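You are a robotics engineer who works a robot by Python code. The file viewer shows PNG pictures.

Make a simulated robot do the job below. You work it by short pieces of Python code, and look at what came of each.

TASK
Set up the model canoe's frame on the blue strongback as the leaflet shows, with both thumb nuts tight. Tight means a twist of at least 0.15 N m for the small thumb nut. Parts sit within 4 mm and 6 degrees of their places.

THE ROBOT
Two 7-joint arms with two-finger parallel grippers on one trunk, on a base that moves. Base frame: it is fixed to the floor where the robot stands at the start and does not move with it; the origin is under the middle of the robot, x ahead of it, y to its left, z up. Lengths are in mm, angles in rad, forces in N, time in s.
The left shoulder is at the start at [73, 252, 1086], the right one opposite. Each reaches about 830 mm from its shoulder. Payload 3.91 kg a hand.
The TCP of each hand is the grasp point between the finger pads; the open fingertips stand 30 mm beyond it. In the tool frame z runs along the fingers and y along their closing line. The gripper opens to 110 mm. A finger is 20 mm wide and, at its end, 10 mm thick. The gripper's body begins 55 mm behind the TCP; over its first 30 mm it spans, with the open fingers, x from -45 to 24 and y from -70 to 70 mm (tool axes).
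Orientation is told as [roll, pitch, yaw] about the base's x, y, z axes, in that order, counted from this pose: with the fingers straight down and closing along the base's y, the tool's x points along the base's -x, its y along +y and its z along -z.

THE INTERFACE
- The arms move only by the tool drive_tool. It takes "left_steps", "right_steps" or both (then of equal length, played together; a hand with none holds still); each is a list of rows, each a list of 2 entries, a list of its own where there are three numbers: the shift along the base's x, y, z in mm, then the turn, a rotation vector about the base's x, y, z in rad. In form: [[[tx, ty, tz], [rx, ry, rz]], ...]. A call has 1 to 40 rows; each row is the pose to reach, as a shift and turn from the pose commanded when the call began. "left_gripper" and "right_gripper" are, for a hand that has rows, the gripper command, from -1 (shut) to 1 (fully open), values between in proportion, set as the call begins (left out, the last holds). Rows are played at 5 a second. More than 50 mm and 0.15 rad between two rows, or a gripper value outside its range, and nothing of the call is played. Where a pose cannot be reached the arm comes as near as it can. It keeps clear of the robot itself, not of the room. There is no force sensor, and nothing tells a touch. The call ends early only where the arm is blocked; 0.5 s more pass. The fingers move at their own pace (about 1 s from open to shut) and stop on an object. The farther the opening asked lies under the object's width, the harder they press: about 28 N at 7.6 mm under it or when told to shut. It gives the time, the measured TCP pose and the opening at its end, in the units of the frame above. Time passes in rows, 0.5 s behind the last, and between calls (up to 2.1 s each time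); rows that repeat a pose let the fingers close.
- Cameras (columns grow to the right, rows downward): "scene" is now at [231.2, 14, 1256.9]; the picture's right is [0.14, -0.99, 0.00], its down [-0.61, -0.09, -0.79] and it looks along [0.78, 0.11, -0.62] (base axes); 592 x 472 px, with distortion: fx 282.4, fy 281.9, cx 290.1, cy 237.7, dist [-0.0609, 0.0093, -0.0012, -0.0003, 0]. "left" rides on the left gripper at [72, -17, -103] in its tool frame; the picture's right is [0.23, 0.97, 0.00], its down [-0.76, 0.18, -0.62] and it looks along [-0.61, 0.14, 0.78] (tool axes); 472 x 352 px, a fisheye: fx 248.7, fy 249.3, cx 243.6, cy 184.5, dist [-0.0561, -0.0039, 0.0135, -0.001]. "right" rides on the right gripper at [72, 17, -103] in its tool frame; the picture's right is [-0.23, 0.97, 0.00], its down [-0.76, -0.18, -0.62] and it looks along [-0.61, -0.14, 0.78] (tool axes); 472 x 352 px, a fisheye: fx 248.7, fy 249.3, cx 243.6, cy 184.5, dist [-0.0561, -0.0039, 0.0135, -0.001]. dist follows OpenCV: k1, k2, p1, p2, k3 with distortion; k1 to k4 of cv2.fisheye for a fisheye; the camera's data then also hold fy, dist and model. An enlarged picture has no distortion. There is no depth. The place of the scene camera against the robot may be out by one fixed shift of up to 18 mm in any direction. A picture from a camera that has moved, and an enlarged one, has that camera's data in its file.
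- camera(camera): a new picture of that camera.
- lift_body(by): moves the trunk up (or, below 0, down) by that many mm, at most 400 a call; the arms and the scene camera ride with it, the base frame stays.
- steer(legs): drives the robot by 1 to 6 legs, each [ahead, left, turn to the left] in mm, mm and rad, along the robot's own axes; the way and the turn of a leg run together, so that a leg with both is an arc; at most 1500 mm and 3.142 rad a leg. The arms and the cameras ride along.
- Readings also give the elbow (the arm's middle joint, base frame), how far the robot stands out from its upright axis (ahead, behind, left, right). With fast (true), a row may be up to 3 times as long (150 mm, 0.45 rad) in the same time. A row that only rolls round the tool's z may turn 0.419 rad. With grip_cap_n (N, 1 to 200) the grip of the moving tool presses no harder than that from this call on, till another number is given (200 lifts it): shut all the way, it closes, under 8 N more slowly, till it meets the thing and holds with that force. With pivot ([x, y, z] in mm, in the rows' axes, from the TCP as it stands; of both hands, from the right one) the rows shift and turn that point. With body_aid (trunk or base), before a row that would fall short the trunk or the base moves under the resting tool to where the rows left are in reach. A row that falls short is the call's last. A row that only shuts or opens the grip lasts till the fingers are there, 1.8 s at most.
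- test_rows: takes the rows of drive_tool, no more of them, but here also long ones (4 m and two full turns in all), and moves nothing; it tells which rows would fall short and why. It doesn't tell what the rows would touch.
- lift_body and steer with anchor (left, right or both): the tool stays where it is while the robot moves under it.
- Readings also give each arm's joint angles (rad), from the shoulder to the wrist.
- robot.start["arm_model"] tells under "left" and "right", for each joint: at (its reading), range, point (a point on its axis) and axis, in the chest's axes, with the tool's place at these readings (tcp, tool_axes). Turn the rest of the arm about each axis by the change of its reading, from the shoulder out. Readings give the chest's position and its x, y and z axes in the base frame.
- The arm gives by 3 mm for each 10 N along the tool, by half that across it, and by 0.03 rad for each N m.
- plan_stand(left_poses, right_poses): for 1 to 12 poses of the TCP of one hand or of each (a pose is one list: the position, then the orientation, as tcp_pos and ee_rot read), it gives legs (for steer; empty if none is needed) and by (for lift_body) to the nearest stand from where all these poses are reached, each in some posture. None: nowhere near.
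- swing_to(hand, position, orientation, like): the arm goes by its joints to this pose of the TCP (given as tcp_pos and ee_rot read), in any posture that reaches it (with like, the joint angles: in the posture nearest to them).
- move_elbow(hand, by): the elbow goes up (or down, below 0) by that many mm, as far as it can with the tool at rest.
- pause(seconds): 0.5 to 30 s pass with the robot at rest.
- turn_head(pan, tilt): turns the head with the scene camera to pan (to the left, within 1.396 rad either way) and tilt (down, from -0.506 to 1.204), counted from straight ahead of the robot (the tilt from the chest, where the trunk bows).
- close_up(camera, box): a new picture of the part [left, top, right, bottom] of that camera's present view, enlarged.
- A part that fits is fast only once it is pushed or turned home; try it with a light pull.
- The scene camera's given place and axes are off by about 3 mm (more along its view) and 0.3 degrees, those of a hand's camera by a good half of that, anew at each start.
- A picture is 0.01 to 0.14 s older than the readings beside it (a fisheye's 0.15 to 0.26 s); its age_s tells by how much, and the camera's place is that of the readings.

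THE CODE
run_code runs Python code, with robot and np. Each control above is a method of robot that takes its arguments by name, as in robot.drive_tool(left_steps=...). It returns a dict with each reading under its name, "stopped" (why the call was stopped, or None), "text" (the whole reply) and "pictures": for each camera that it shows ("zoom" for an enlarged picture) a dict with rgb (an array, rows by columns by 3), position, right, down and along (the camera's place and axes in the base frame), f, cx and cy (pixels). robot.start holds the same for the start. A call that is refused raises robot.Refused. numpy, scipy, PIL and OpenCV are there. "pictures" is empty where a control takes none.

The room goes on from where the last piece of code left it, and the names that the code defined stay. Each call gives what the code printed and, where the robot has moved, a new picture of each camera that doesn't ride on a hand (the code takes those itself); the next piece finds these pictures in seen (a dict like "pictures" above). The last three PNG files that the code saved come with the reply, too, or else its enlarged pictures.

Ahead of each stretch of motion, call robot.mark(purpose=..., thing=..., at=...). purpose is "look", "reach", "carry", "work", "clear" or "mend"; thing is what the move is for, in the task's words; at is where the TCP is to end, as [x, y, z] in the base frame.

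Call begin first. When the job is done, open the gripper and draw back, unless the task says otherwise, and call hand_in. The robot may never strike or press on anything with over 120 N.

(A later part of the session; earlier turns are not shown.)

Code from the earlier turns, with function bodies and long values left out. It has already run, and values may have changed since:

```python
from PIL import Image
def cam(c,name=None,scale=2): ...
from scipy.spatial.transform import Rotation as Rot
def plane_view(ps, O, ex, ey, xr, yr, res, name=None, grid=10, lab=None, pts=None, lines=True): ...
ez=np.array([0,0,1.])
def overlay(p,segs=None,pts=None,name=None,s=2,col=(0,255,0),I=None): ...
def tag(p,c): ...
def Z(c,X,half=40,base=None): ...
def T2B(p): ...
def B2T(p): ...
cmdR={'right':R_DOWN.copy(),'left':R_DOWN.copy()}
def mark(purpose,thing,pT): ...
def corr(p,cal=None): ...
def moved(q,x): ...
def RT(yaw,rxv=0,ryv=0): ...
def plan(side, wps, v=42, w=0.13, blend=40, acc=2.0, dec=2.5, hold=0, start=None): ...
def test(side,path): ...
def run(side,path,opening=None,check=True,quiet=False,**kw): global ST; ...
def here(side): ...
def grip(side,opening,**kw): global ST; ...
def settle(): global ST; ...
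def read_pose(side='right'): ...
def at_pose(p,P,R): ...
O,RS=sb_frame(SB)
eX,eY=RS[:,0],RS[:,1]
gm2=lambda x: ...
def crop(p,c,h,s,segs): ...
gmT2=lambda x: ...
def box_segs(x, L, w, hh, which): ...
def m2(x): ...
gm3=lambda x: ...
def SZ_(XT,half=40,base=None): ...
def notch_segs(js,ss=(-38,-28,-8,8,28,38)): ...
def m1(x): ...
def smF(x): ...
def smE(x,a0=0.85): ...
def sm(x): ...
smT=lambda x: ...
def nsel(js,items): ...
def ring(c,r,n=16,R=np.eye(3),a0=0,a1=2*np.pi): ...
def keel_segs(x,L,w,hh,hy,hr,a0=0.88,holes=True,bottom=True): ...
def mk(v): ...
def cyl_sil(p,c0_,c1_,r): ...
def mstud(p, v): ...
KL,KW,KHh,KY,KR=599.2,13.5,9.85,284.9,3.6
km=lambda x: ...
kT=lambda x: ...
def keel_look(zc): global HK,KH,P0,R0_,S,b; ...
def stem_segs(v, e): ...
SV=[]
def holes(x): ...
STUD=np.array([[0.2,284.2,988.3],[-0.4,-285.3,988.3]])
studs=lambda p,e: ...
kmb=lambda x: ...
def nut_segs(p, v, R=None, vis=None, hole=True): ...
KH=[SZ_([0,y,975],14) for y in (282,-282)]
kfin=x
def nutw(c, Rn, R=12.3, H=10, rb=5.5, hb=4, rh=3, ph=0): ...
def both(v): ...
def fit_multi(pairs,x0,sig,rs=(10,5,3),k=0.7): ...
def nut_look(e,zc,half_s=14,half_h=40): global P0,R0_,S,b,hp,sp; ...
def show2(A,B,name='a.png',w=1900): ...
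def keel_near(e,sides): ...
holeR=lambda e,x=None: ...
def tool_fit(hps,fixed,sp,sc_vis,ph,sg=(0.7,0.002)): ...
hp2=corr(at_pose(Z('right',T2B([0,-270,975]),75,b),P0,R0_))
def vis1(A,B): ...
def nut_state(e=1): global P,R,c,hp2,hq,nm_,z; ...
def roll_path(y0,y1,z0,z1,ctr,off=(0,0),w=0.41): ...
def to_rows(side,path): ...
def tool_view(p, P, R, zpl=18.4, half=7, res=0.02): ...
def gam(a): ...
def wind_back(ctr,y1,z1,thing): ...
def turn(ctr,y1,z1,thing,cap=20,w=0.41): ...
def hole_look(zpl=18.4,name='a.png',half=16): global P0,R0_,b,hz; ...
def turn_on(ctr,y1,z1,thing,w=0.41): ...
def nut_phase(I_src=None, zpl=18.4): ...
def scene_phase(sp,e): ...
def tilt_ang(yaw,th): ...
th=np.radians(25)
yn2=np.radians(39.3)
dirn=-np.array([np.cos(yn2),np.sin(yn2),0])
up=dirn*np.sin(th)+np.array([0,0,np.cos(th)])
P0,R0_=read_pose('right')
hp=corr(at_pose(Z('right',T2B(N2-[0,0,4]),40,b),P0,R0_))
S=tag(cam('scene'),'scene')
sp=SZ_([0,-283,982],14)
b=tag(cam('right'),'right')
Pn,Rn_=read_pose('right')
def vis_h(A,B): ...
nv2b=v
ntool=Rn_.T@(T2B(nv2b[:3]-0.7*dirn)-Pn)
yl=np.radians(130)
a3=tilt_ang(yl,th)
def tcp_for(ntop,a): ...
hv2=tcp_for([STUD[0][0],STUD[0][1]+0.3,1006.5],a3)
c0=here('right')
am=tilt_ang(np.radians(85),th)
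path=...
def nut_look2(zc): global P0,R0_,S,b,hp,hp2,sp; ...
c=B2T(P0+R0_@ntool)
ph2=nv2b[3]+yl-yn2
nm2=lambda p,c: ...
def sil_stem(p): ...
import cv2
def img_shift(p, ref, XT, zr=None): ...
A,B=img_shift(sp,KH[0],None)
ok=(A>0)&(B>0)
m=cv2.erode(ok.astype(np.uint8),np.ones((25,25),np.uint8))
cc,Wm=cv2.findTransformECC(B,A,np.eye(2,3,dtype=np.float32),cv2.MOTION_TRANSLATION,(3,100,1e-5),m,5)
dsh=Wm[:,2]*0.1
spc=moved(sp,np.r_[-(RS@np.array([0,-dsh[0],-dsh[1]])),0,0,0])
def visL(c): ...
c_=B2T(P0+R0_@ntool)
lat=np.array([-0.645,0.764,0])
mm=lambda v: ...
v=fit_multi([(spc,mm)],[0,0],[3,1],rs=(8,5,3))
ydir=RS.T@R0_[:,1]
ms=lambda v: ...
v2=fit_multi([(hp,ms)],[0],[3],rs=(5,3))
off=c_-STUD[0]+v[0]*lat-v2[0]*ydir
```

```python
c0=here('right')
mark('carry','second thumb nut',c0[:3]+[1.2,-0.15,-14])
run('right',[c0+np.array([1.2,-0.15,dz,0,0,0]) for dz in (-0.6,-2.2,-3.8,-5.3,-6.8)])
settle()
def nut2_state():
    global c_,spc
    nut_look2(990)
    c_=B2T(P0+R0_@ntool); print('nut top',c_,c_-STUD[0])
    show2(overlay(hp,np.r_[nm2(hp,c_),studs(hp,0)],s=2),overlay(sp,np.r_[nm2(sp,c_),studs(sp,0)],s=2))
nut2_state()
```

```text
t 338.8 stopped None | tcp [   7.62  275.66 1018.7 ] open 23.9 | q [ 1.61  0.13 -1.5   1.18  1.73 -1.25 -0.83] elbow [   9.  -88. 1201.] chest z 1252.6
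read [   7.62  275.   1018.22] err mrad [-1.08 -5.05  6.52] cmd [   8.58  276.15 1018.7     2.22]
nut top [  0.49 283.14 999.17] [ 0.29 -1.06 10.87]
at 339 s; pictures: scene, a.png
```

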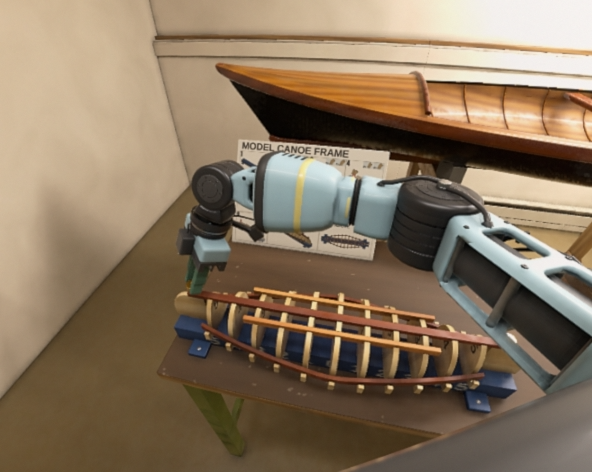

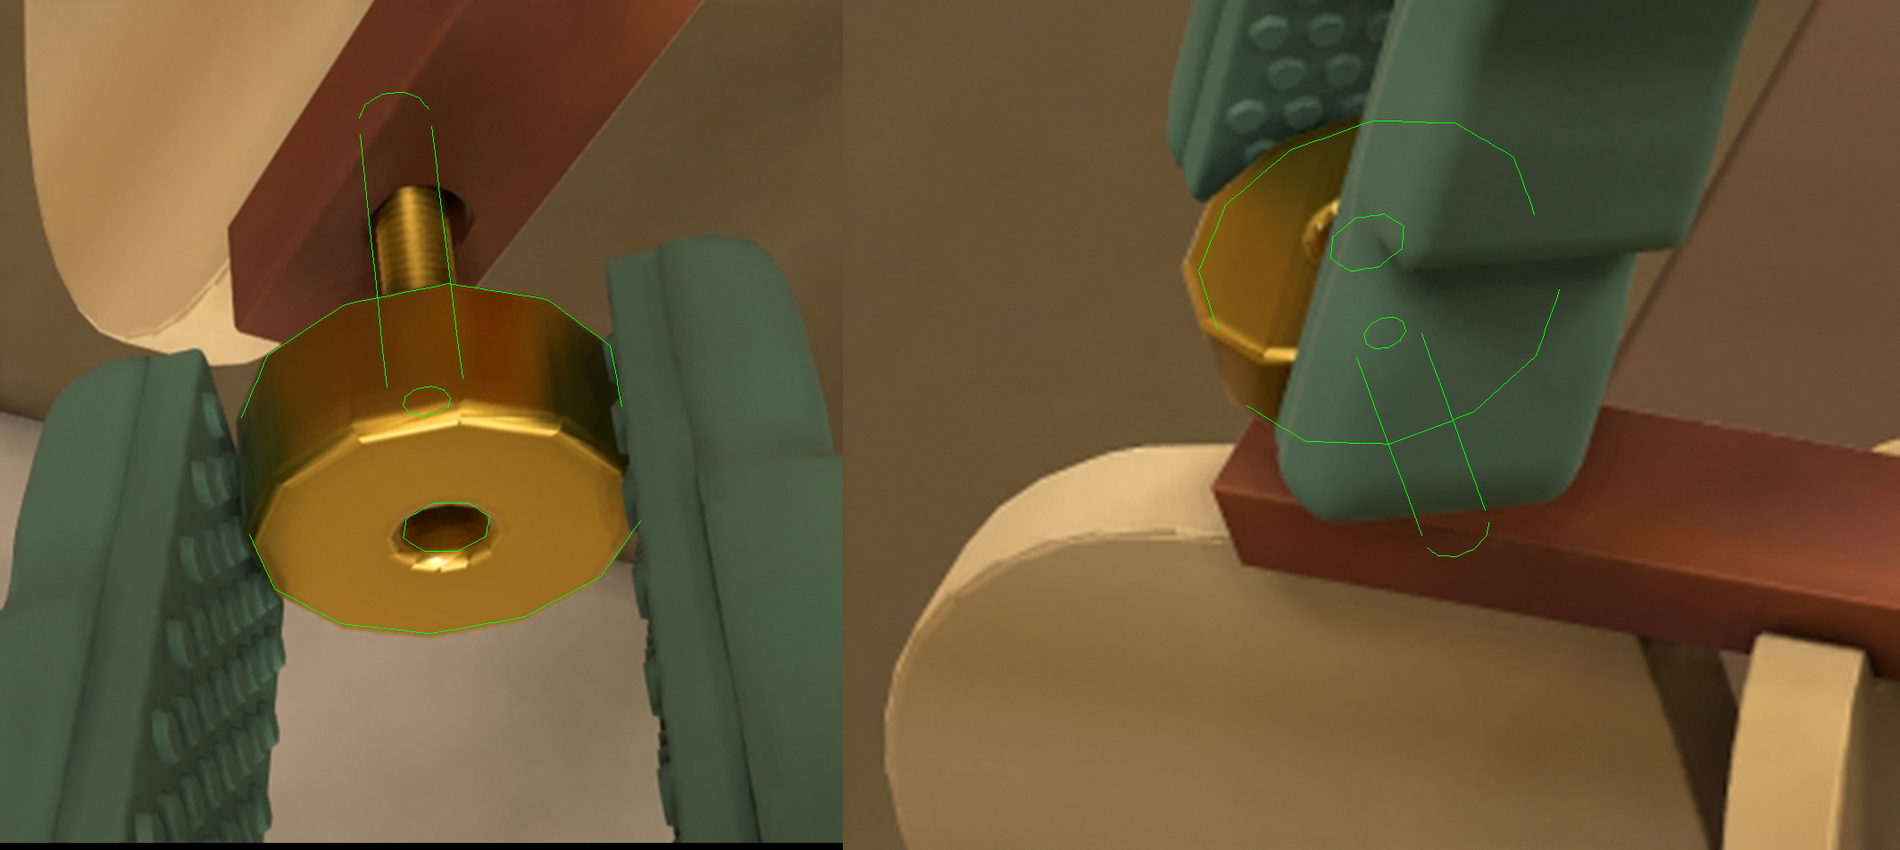

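```python
c0=here('right')
mark('carry','second thumb nut',c0[:3]+[0,0,-8.2])
run('right',[c0+np.array([0,0,dz,0,0,0]) for dz in (-1.8,-4.2,-6.5,-8.2)])
settle()
nut2_state()
```

```text
t 340.4 stopped None | tcp [   7.82  275.9  1011.3 ] open 23.9 | q [ 1.59  0.13 -1.51  1.17  1.72 -1.24 -0.84] elbow [   6.  -89. 1196.] chest z 1252.6
read [   8.05  275.61 1011.26] err mrad [ 0.03 -5.11  5.71] cmd [   8.58  276.15 1010.5     2.22]
nut top [  0.92 283.77 992.22] [ 0.72 -0.43  3.92]
at 341 s; pictures: scene, a.png
```

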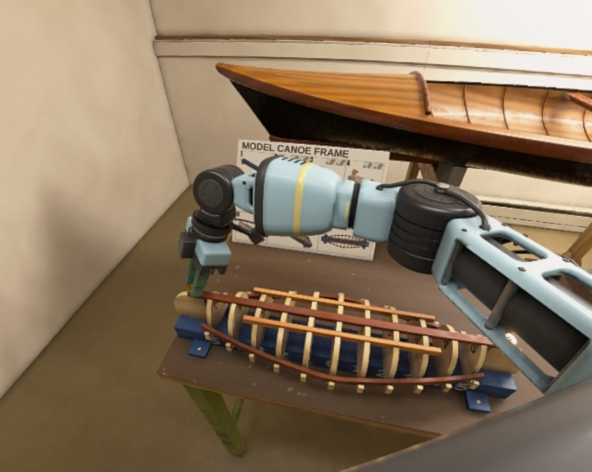

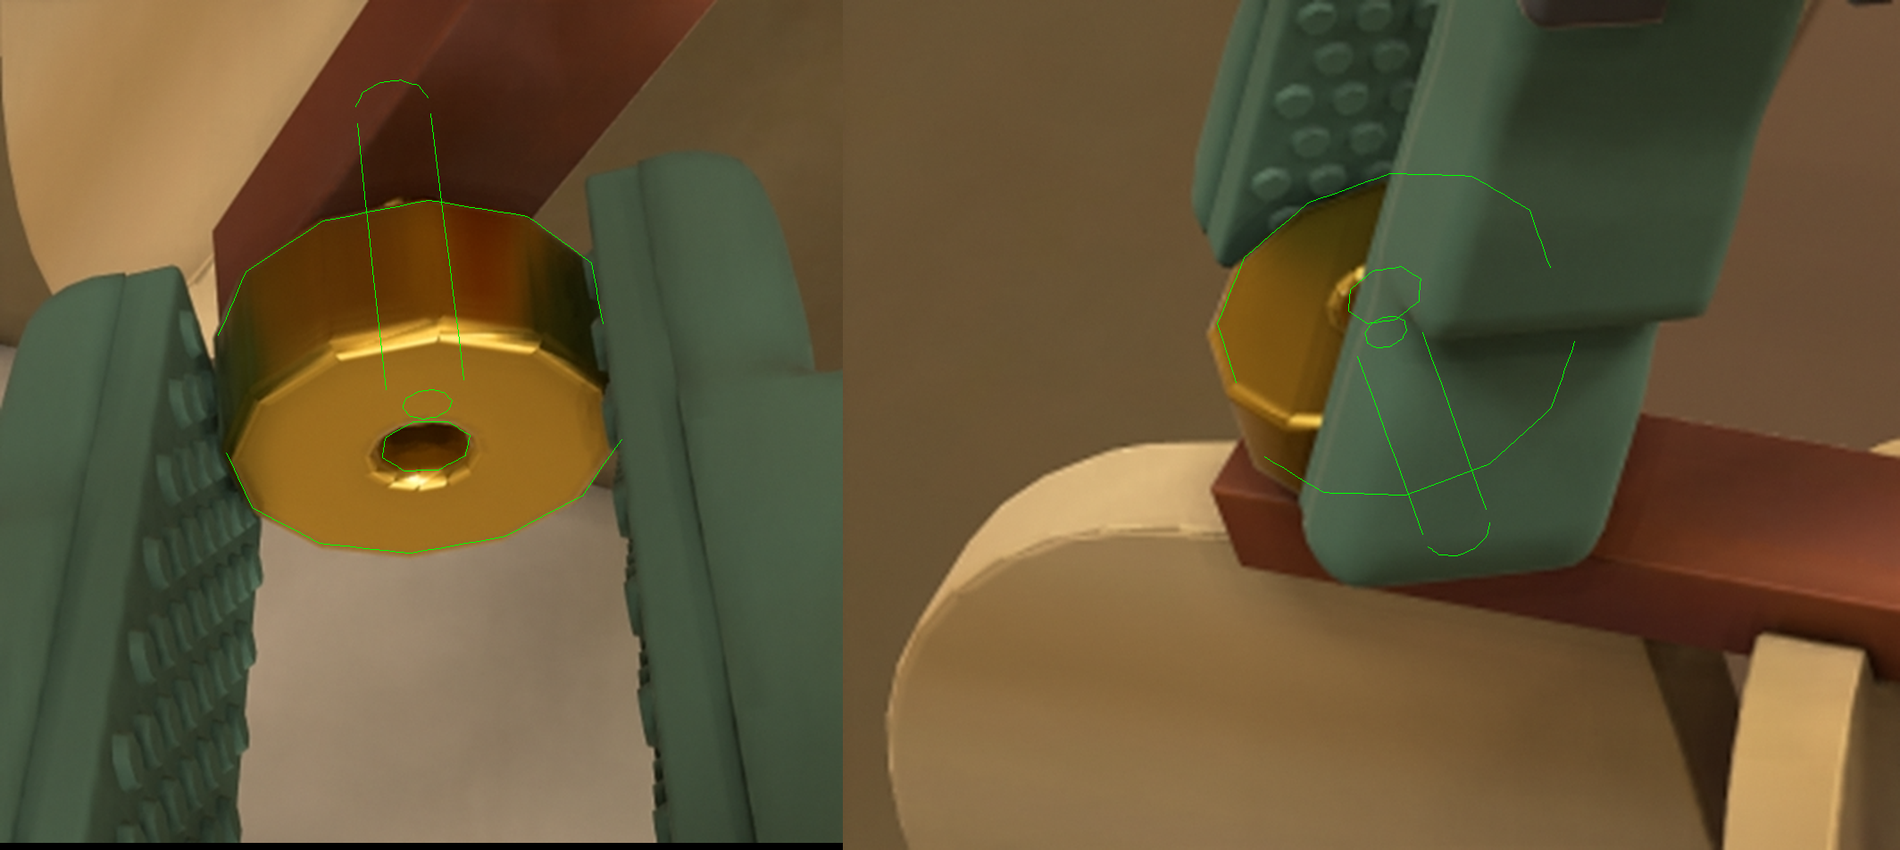

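```python
c0=here('right'); ctrL=np.array([0.7,284.7]); zL=1009.6
path=[c0]
for f in (0.2,0.48,0.76,1.0):
    a=tilt_ang(yl,th*(1-f)); path.append(np.r_[c0[:3]+(np.r_[ctrL,zL]-c0[:3])*f,a])
path+=roll_path(yl,4.35,zL,zL,ctrL)
print(test('right',path),test('right',path+roll_path(4.35,-1.38,zL,zL,ctrL)))
mark('reach','second thumb nut',[*ctrL,zL])
run('right',path,opening=32)
I1=hole_look()
```

```text
every row is in reach every row is in reach
t 343.9 stopped None | tcp [  -0.84  283.24 1010.8 ] open 31.9 | q [ 1.71 -0.1  -1.66  1.02  1.57 -1.47 -2.78] elbow [ -29.  -24. 1230.] chest z 1252.9
read [  -0.49  283.35 1010.76] err mrad [ 9.3  -0.71 -3.84] cmd [   0.7   284.7  1009.6     4.35]
at 344 s; pictures: scene, a.png
```

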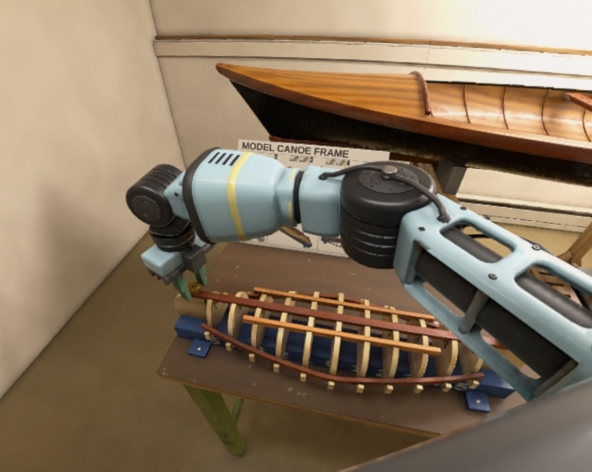

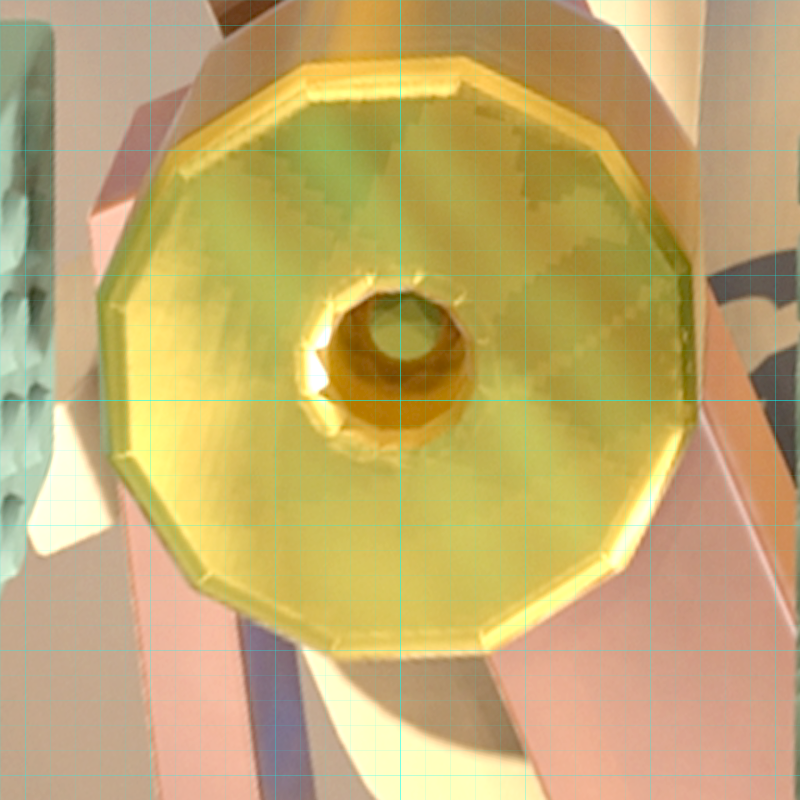

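```python
ctrL=np.array([1.1,285.5])
def turn2(ctr,y1,z0,z1,thing,w=0.41):
    c0=here('right'); mark('work',thing,[ctr[0],ctr[1],z1])
    p0=np.r_[ctr,z0,c0[3],0,0]
    run('right',[p0]+roll_path(c0[3],y1,z0-0.25*0,z1,ctr,w=w),opening=0)
c0=here('right'); mark('work','second thumb nut',[*ctrL,1007.4])
p0=np.r_[ctrL,1009.0,c0[3],0,0]
run('right',[p0,p0]+roll_path(c0[3],-1.45,1008.3,1007.5,ctrL),opening=0)
I2=hole_look(name=None); show2(I1,I2,w=1600)
```

```text
t 347.8 stopped None | tcp [   0.5   285.72 1008.5 ] open 22.3 | q [ 1.74 -0.11 -1.72  1.02  1.64 -1.43  3.02] elbow [ -29.  -21. 1238.] chest z 1252.5
read [  -0.2   284.39 1008.54] err mrad [ 4.35  1.75 -0.73] cmd [   1.1   285.5  1007.5    -1.45]
at 348 s; pictures: scene, a.png
```

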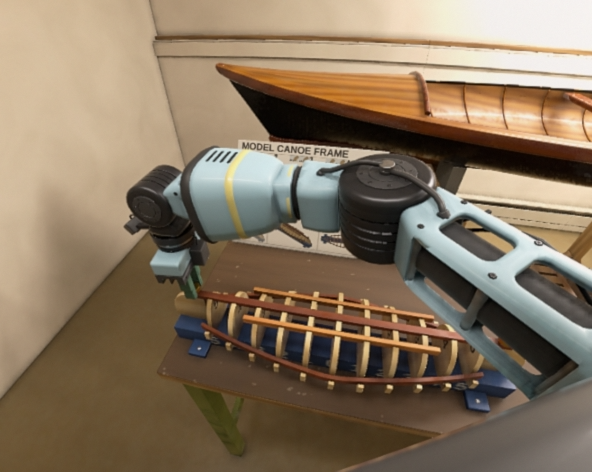

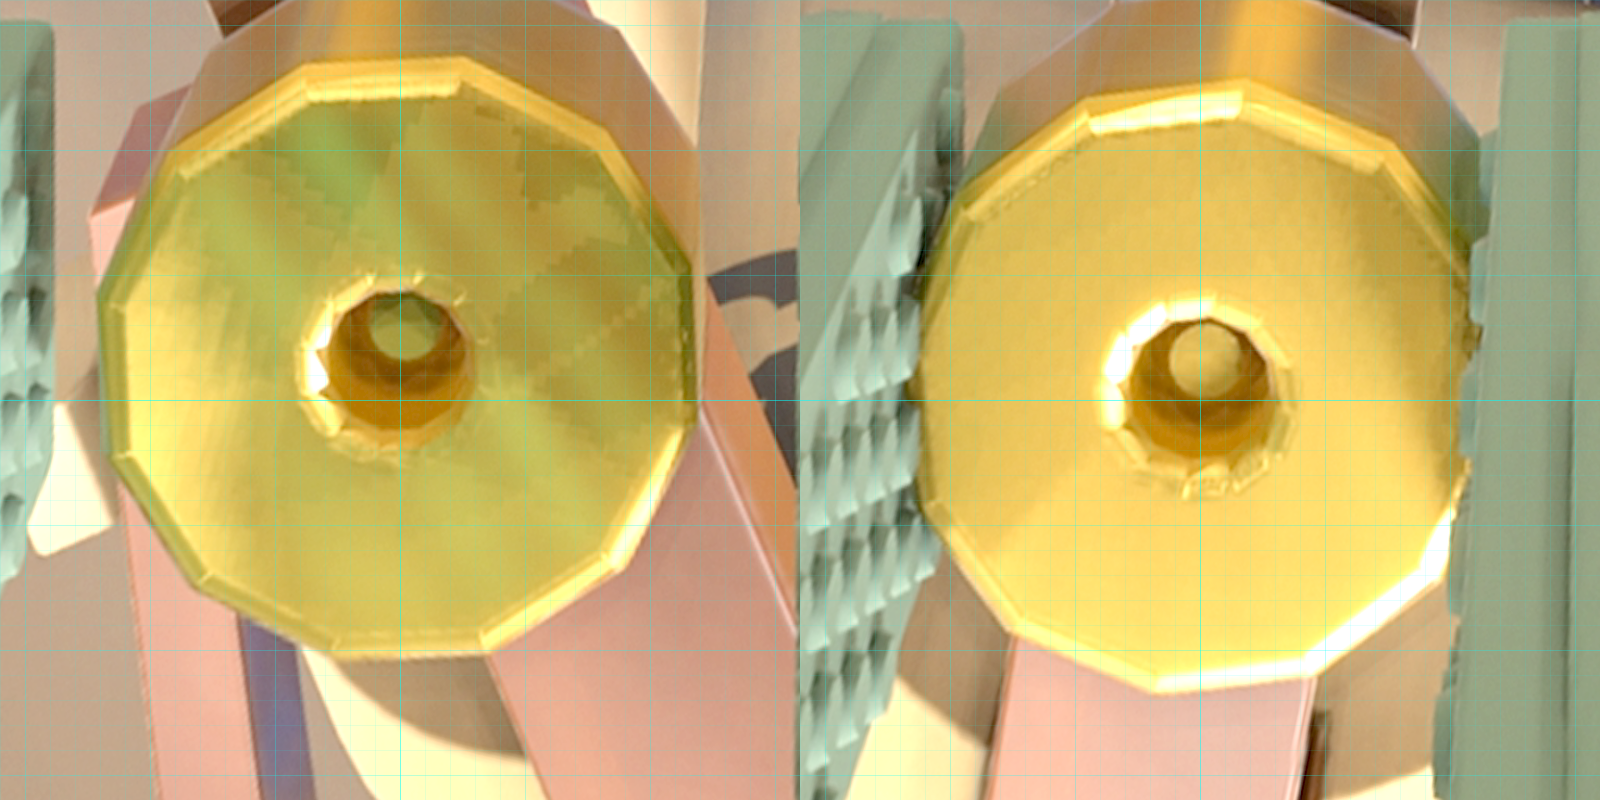

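```python
def turn3(ctr,y1,z1,thing,w=0.41):
    c0=here('right'); mark('work',thing,[ctr[0],ctr[1],z1])
    run('right',[c0]+roll_path(c0[3],y1,c0[2],z1,ctr,w=w),opening=0)
ims=[]; zc=1008.0
for k in range(3):
    wind_back(ctrL,4.42,zc,'second thumb nut')
    zc-=0.72
    turn3(ctrL,-1.39,zc,'second thumb nut')
    ims.append(hole_look(name=None))
W_=Image.new('RGB',(2400,800))
for k,i in enumerate(ims): W_.paste(i,(800*k,0))
W_.resize((1920,640),Image.LANCZOS).save('a.png')
```

```text
t 351.9 stopped None | tcp [   1.35  284.61 1008.4 ] open 30.4 | q [ 1.71 -0.11 -1.67  1.01  1.58 -1.47 -2.86] elbow [ -31.  -22. 1228.] chest z 1252.3
t 355.9 stopped None | tcp [   0.61  285.46 1007.1 ] open 24.1 | q [ 1.74 -0.11 -1.74  1.01  1.65 -1.42  2.95] elbow [ -29.  -19. 1237.] chest z 1252.5
read [   0.62  284.63 1008.07] err mrad [6.6  2.   5.01] cmd [   1.1   285.5  1007.28   -1.39]
t 359.9 stopped None | tcp [   0.61  285.46 1007.5 ] open 30.0 | q [ 1.71 -0.11 -1.66  1.01  1.57 -1.47 -2.85] elbow [ -29.  -19. 1227.] chest z 1249.3
t 364.1 stopped None | tcp [   0.7   285.42 1006.8 ] open 22.2 | q [ 1.74 -0.11 -1.73  1.01  1.65 -1.43  2.95] elbow [ -30.  -21. 1239.] chest z 1253.1
read [   0.72  284.58 1007.78] err mrad [5.45 1.34 0.77] cmd [   1.1   285.5  1006.56   -1.39]
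t 368.1 stopped None | tcp [   0.3   284.18 1007.6 ] open 30.3 | q [ 1.71 -0.11 -1.67  1.01  1.58 -1.46 -2.86] elbow [ -32.  -20. 1230.] chest z 1251.2
t 372.3 stopped None | tcp [  -0.96  286.1  1005.3 ] open 24.0 | q [ 1.73 -0.11 -1.73  1.01  1.64 -1.43  2.95] elbow [ -31.  -20. 1238.] chest z 1251.8
read [  -0.66  285.01 1005.66] err mrad [ 5.49 -0.85 -0.53] cmd [   1.1   285.5  1005.84   -1.39]
at 372 s; pictures: scene, a.png
```

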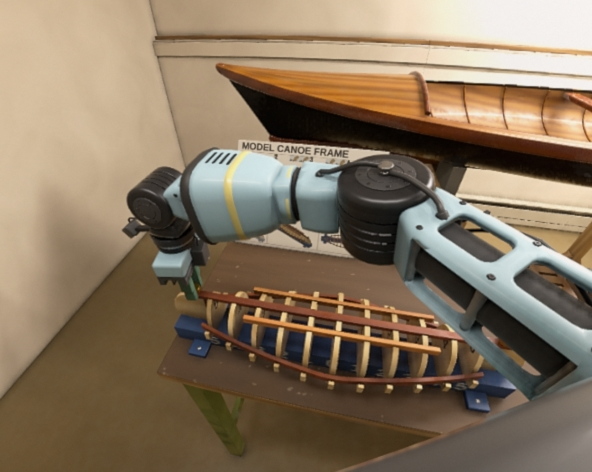

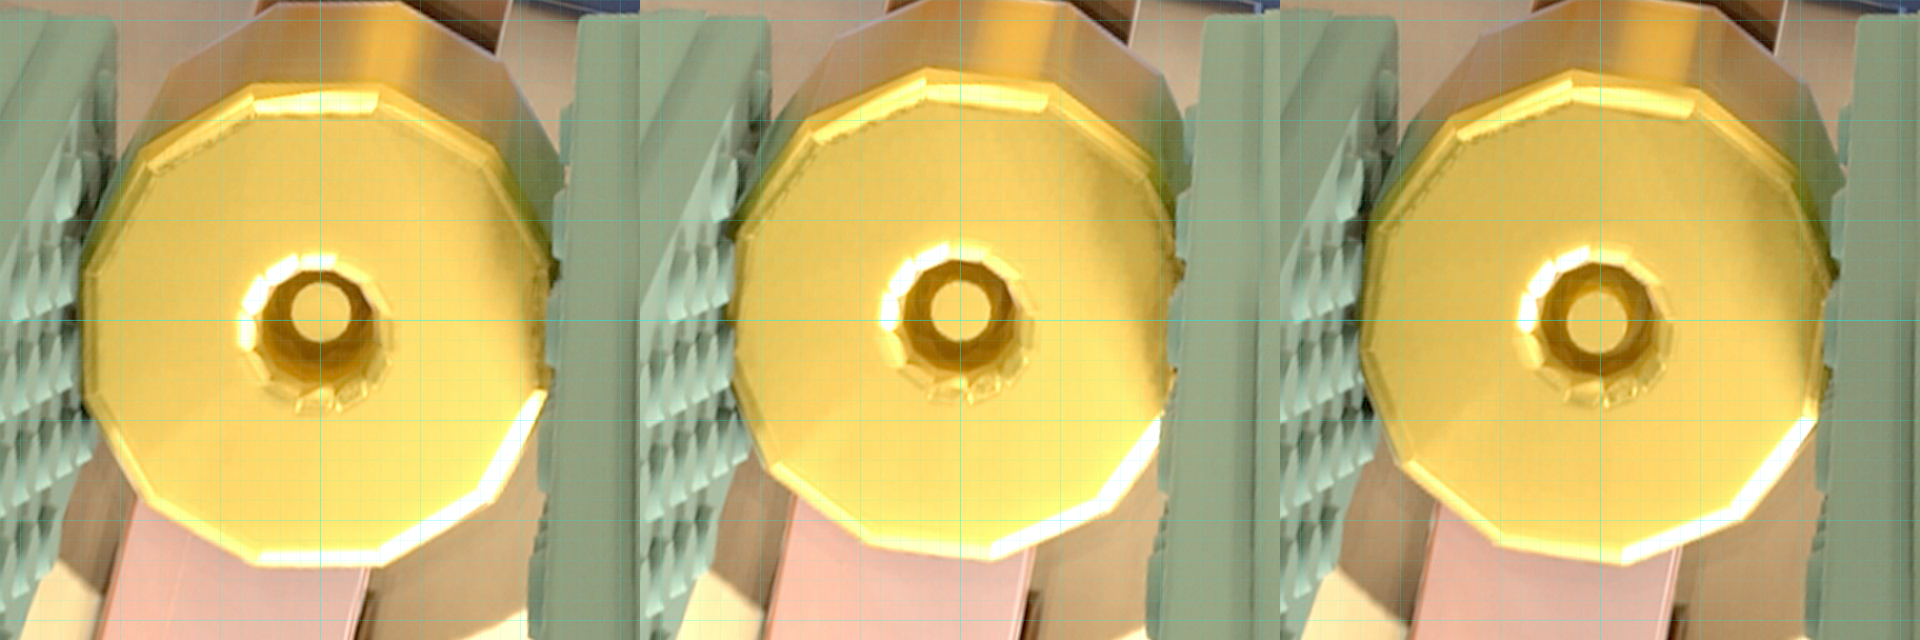

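```python
wind_back(ctrL,4.23,1006.5,'second thumb nut')
I1=hole_look(name=None)
turn3(ctrL,4.23-3.4,1006.2,'second thumb nut')
I2=hole_look(name=None); show2(I1,I2,w=1600)
```

```text
t 376.2 stopped None | tcp [   1.35  285.69 1007.8 ] open 29.9 | q [ 1.71 -0.11 -1.68  1.01  1.59 -1.46 -2.68] elbow [ -29.  -24. 1232.] chest z 1251.3
read [   0.73  285.79 1007.9 ] err mrad [12.01  0.38  0.7 ] cmd [   1.1   285.5  1006.5     4.23]
t 379.5 stopped None | tcp [   0.89  284.04 1006.7 ] open 23.0 | q [ 1.73 -0.11 -1.71  1.01  1.62 -1.45  0.72] elbow [ -30.  -20. 1234.] chest z 1250.4
read [   0.37  284.51 1006.32] err mrad [19.11 -3.81  1.77] cmd [   1.1   285.5  1006.2     0.83]
at 380 s; pictures: scene, a.png
```

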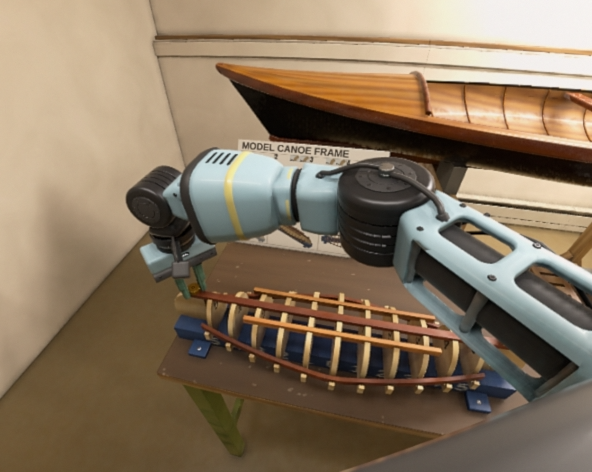

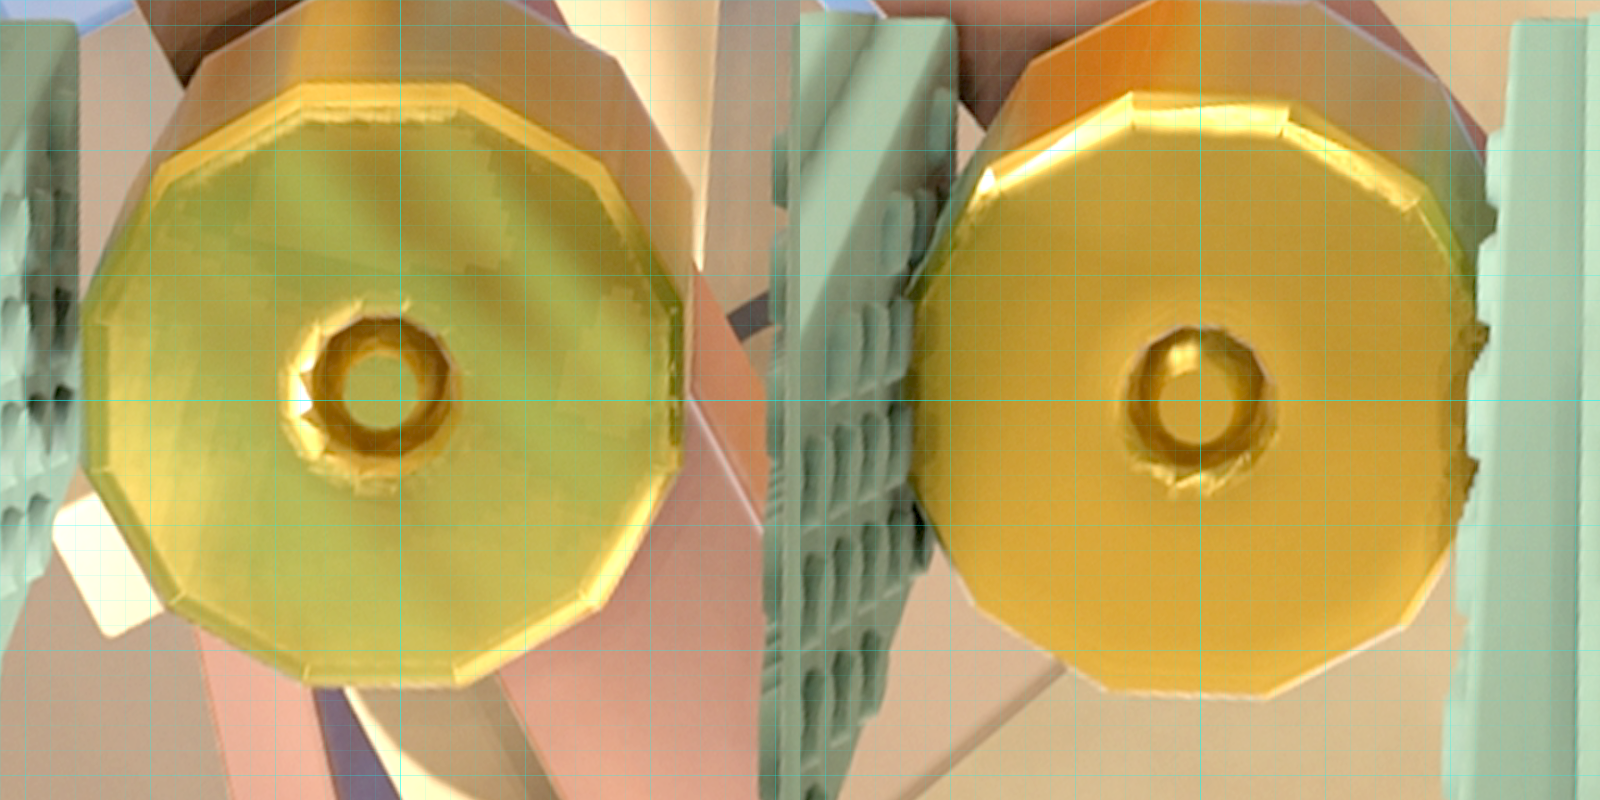

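```python
S=tag(cam('scene'),'scene'); sp=SZ_([0,284,982],14); SP0=scene_phase(sp,0)
turn_on(ctrL,here('right')[3]-0.35,1006.2,'second thumb nut',w=0.12)
I3=hole_look(name=None); show2(I2,I3,w=1600)
S=tag(cam('scene'),'scene'); sp=SZ_([0,284,982],14); SP1=scene_phase(sp,0)
Image.fromarray(gam(np.hstack([SP0,SP1]))).save('b.png')
```

```text
t 380.8 stopped None | tcp [   0.71  284.12 1006.7 ] open 24.0 | q [ 1.72 -0.11 -1.69  1.01  1.61 -1.46  1.08] elbow [ -29.  -20. 1230.] chest z 1250.4
read [   0.69  284.42 1006.94] err mrad [ 8.81 -3.06  4.51] cmd [   1.1   285.5  1006.2     0.48]
at 381 s; pictures: scene, a.png, b.png
```

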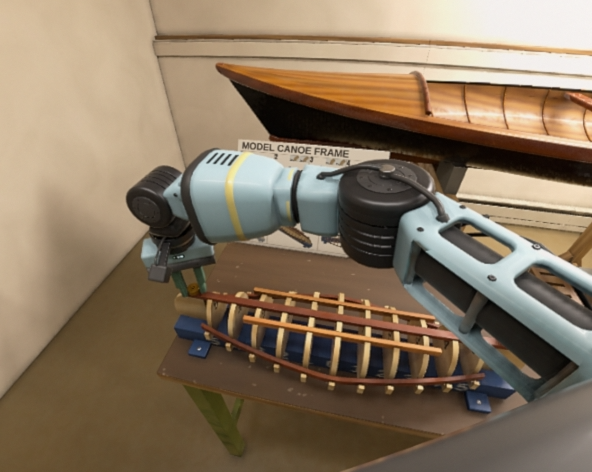

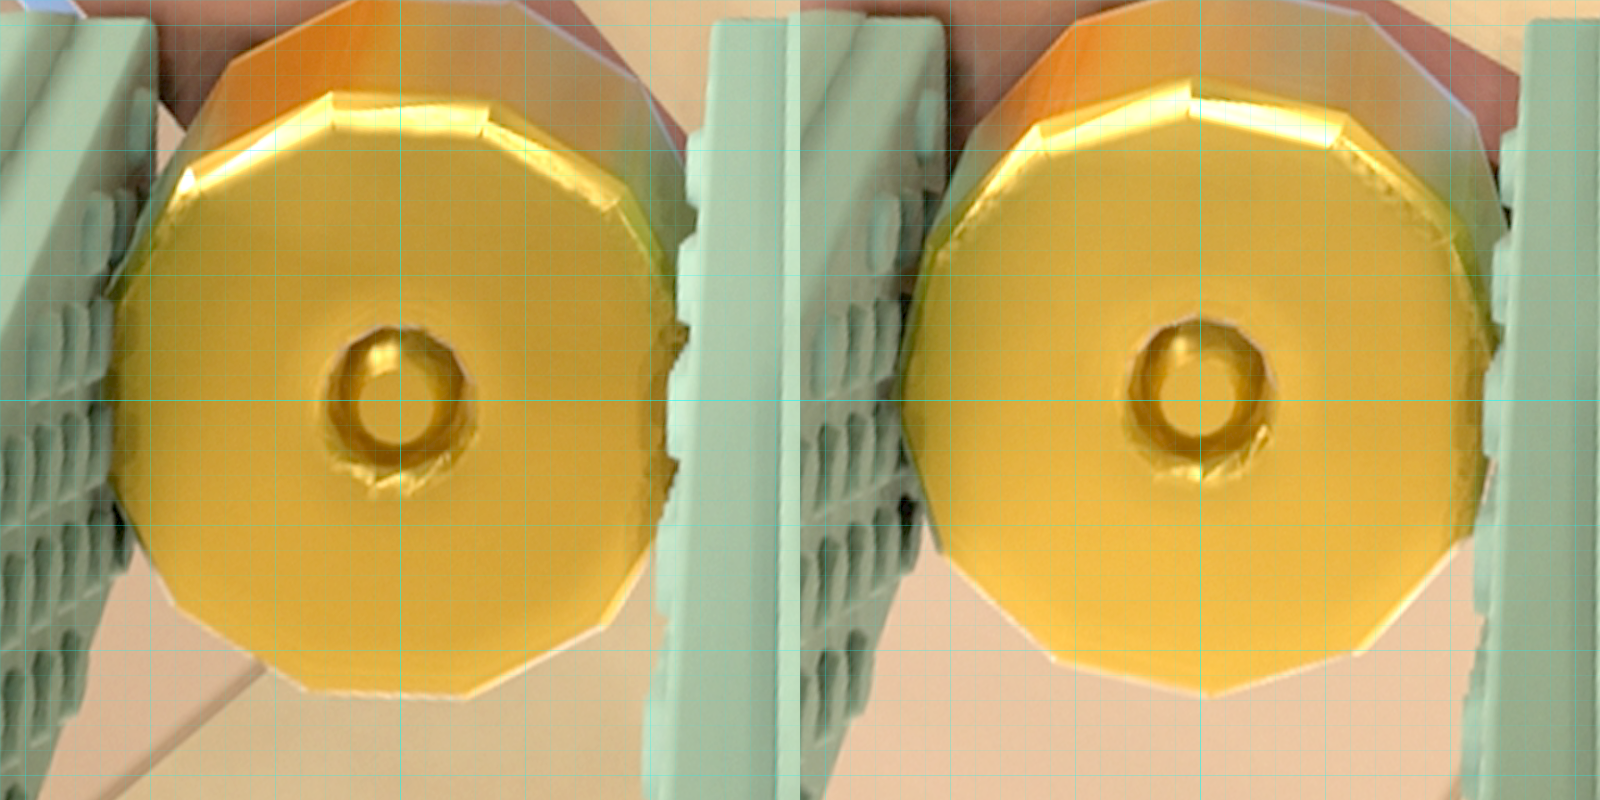

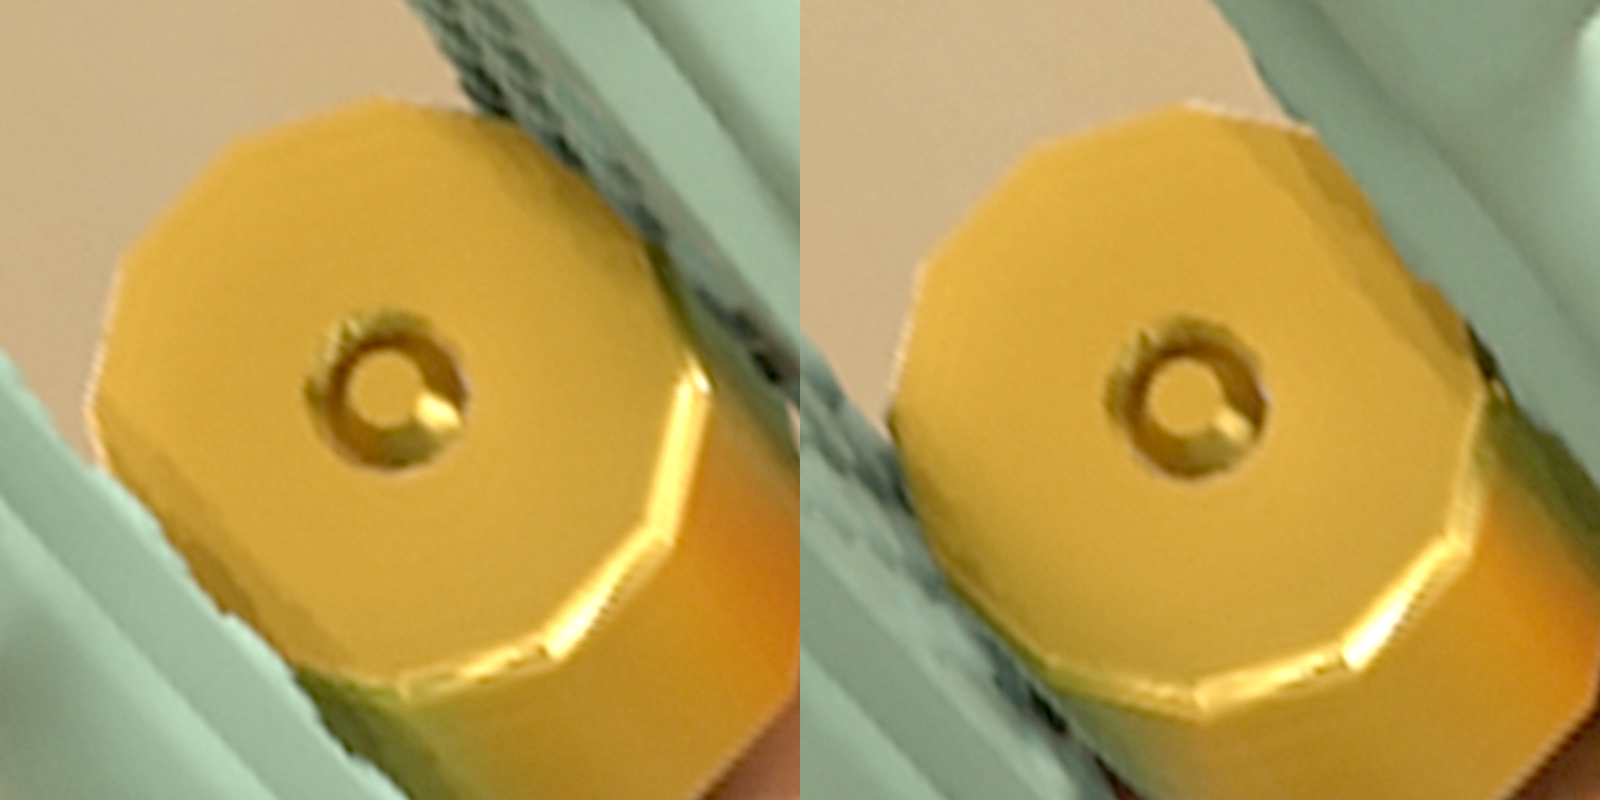

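```python
c0=here('right')
end=np.array([-10,-340,1130,0.2])
path=plan('right',[[c0[0],c0[1],1100,c0[3]],end],blend=[60],dec=3.5,v=42)
print(len(path),test('right',path))
mark('clear','second thumb nut',end[:3])
grip('right',60)
run('right',path,opening=110)
settle()
S=tag(cam('scene'),'scene')
FS=[SZ_([0,y,935],62) for y in (235,80,-80,-235)]
W_=Image.new('RGB',(592*2,476*2))
for k,p in enumerate(FS): W_.paste(Image.fromarray(p['rgb']),((k%2)*592,(k//2)*476))
W_.resize((1776,1428),Image.LANCZOS).save('a.png')
zz=robot.close_up(camera='scene',box=[160,200,540,440])['pictures']['zoom']
Image.fromarray(zz['rgb']).resize((1776,int(1776*zz['rgb'].shape[0]/zz['rgb'].shape[1])),Image.LANCZOS).save('b.png')
```

```text
20 every row is in reach
t 381.5 stopped None | tcp [   0.8   284.08 1006.7 ] open 60.1 | q [ 1.72 -0.11 -1.69  1.01  1.61 -1.46  1.08] elbow [ -29.  -20. 1230.] chest z 1250.4
t 385.9 stopped None | tcp [ -10.86 -341.11 1130.1 ] open 110.0 | q [ 2.01  1.89 -1.51  2.29  1.72 -1.85  0.67] elbow [-221. -549. 1229.] chest z 1250.7
at 386 s; pictures: scene, a.png, b.png
```

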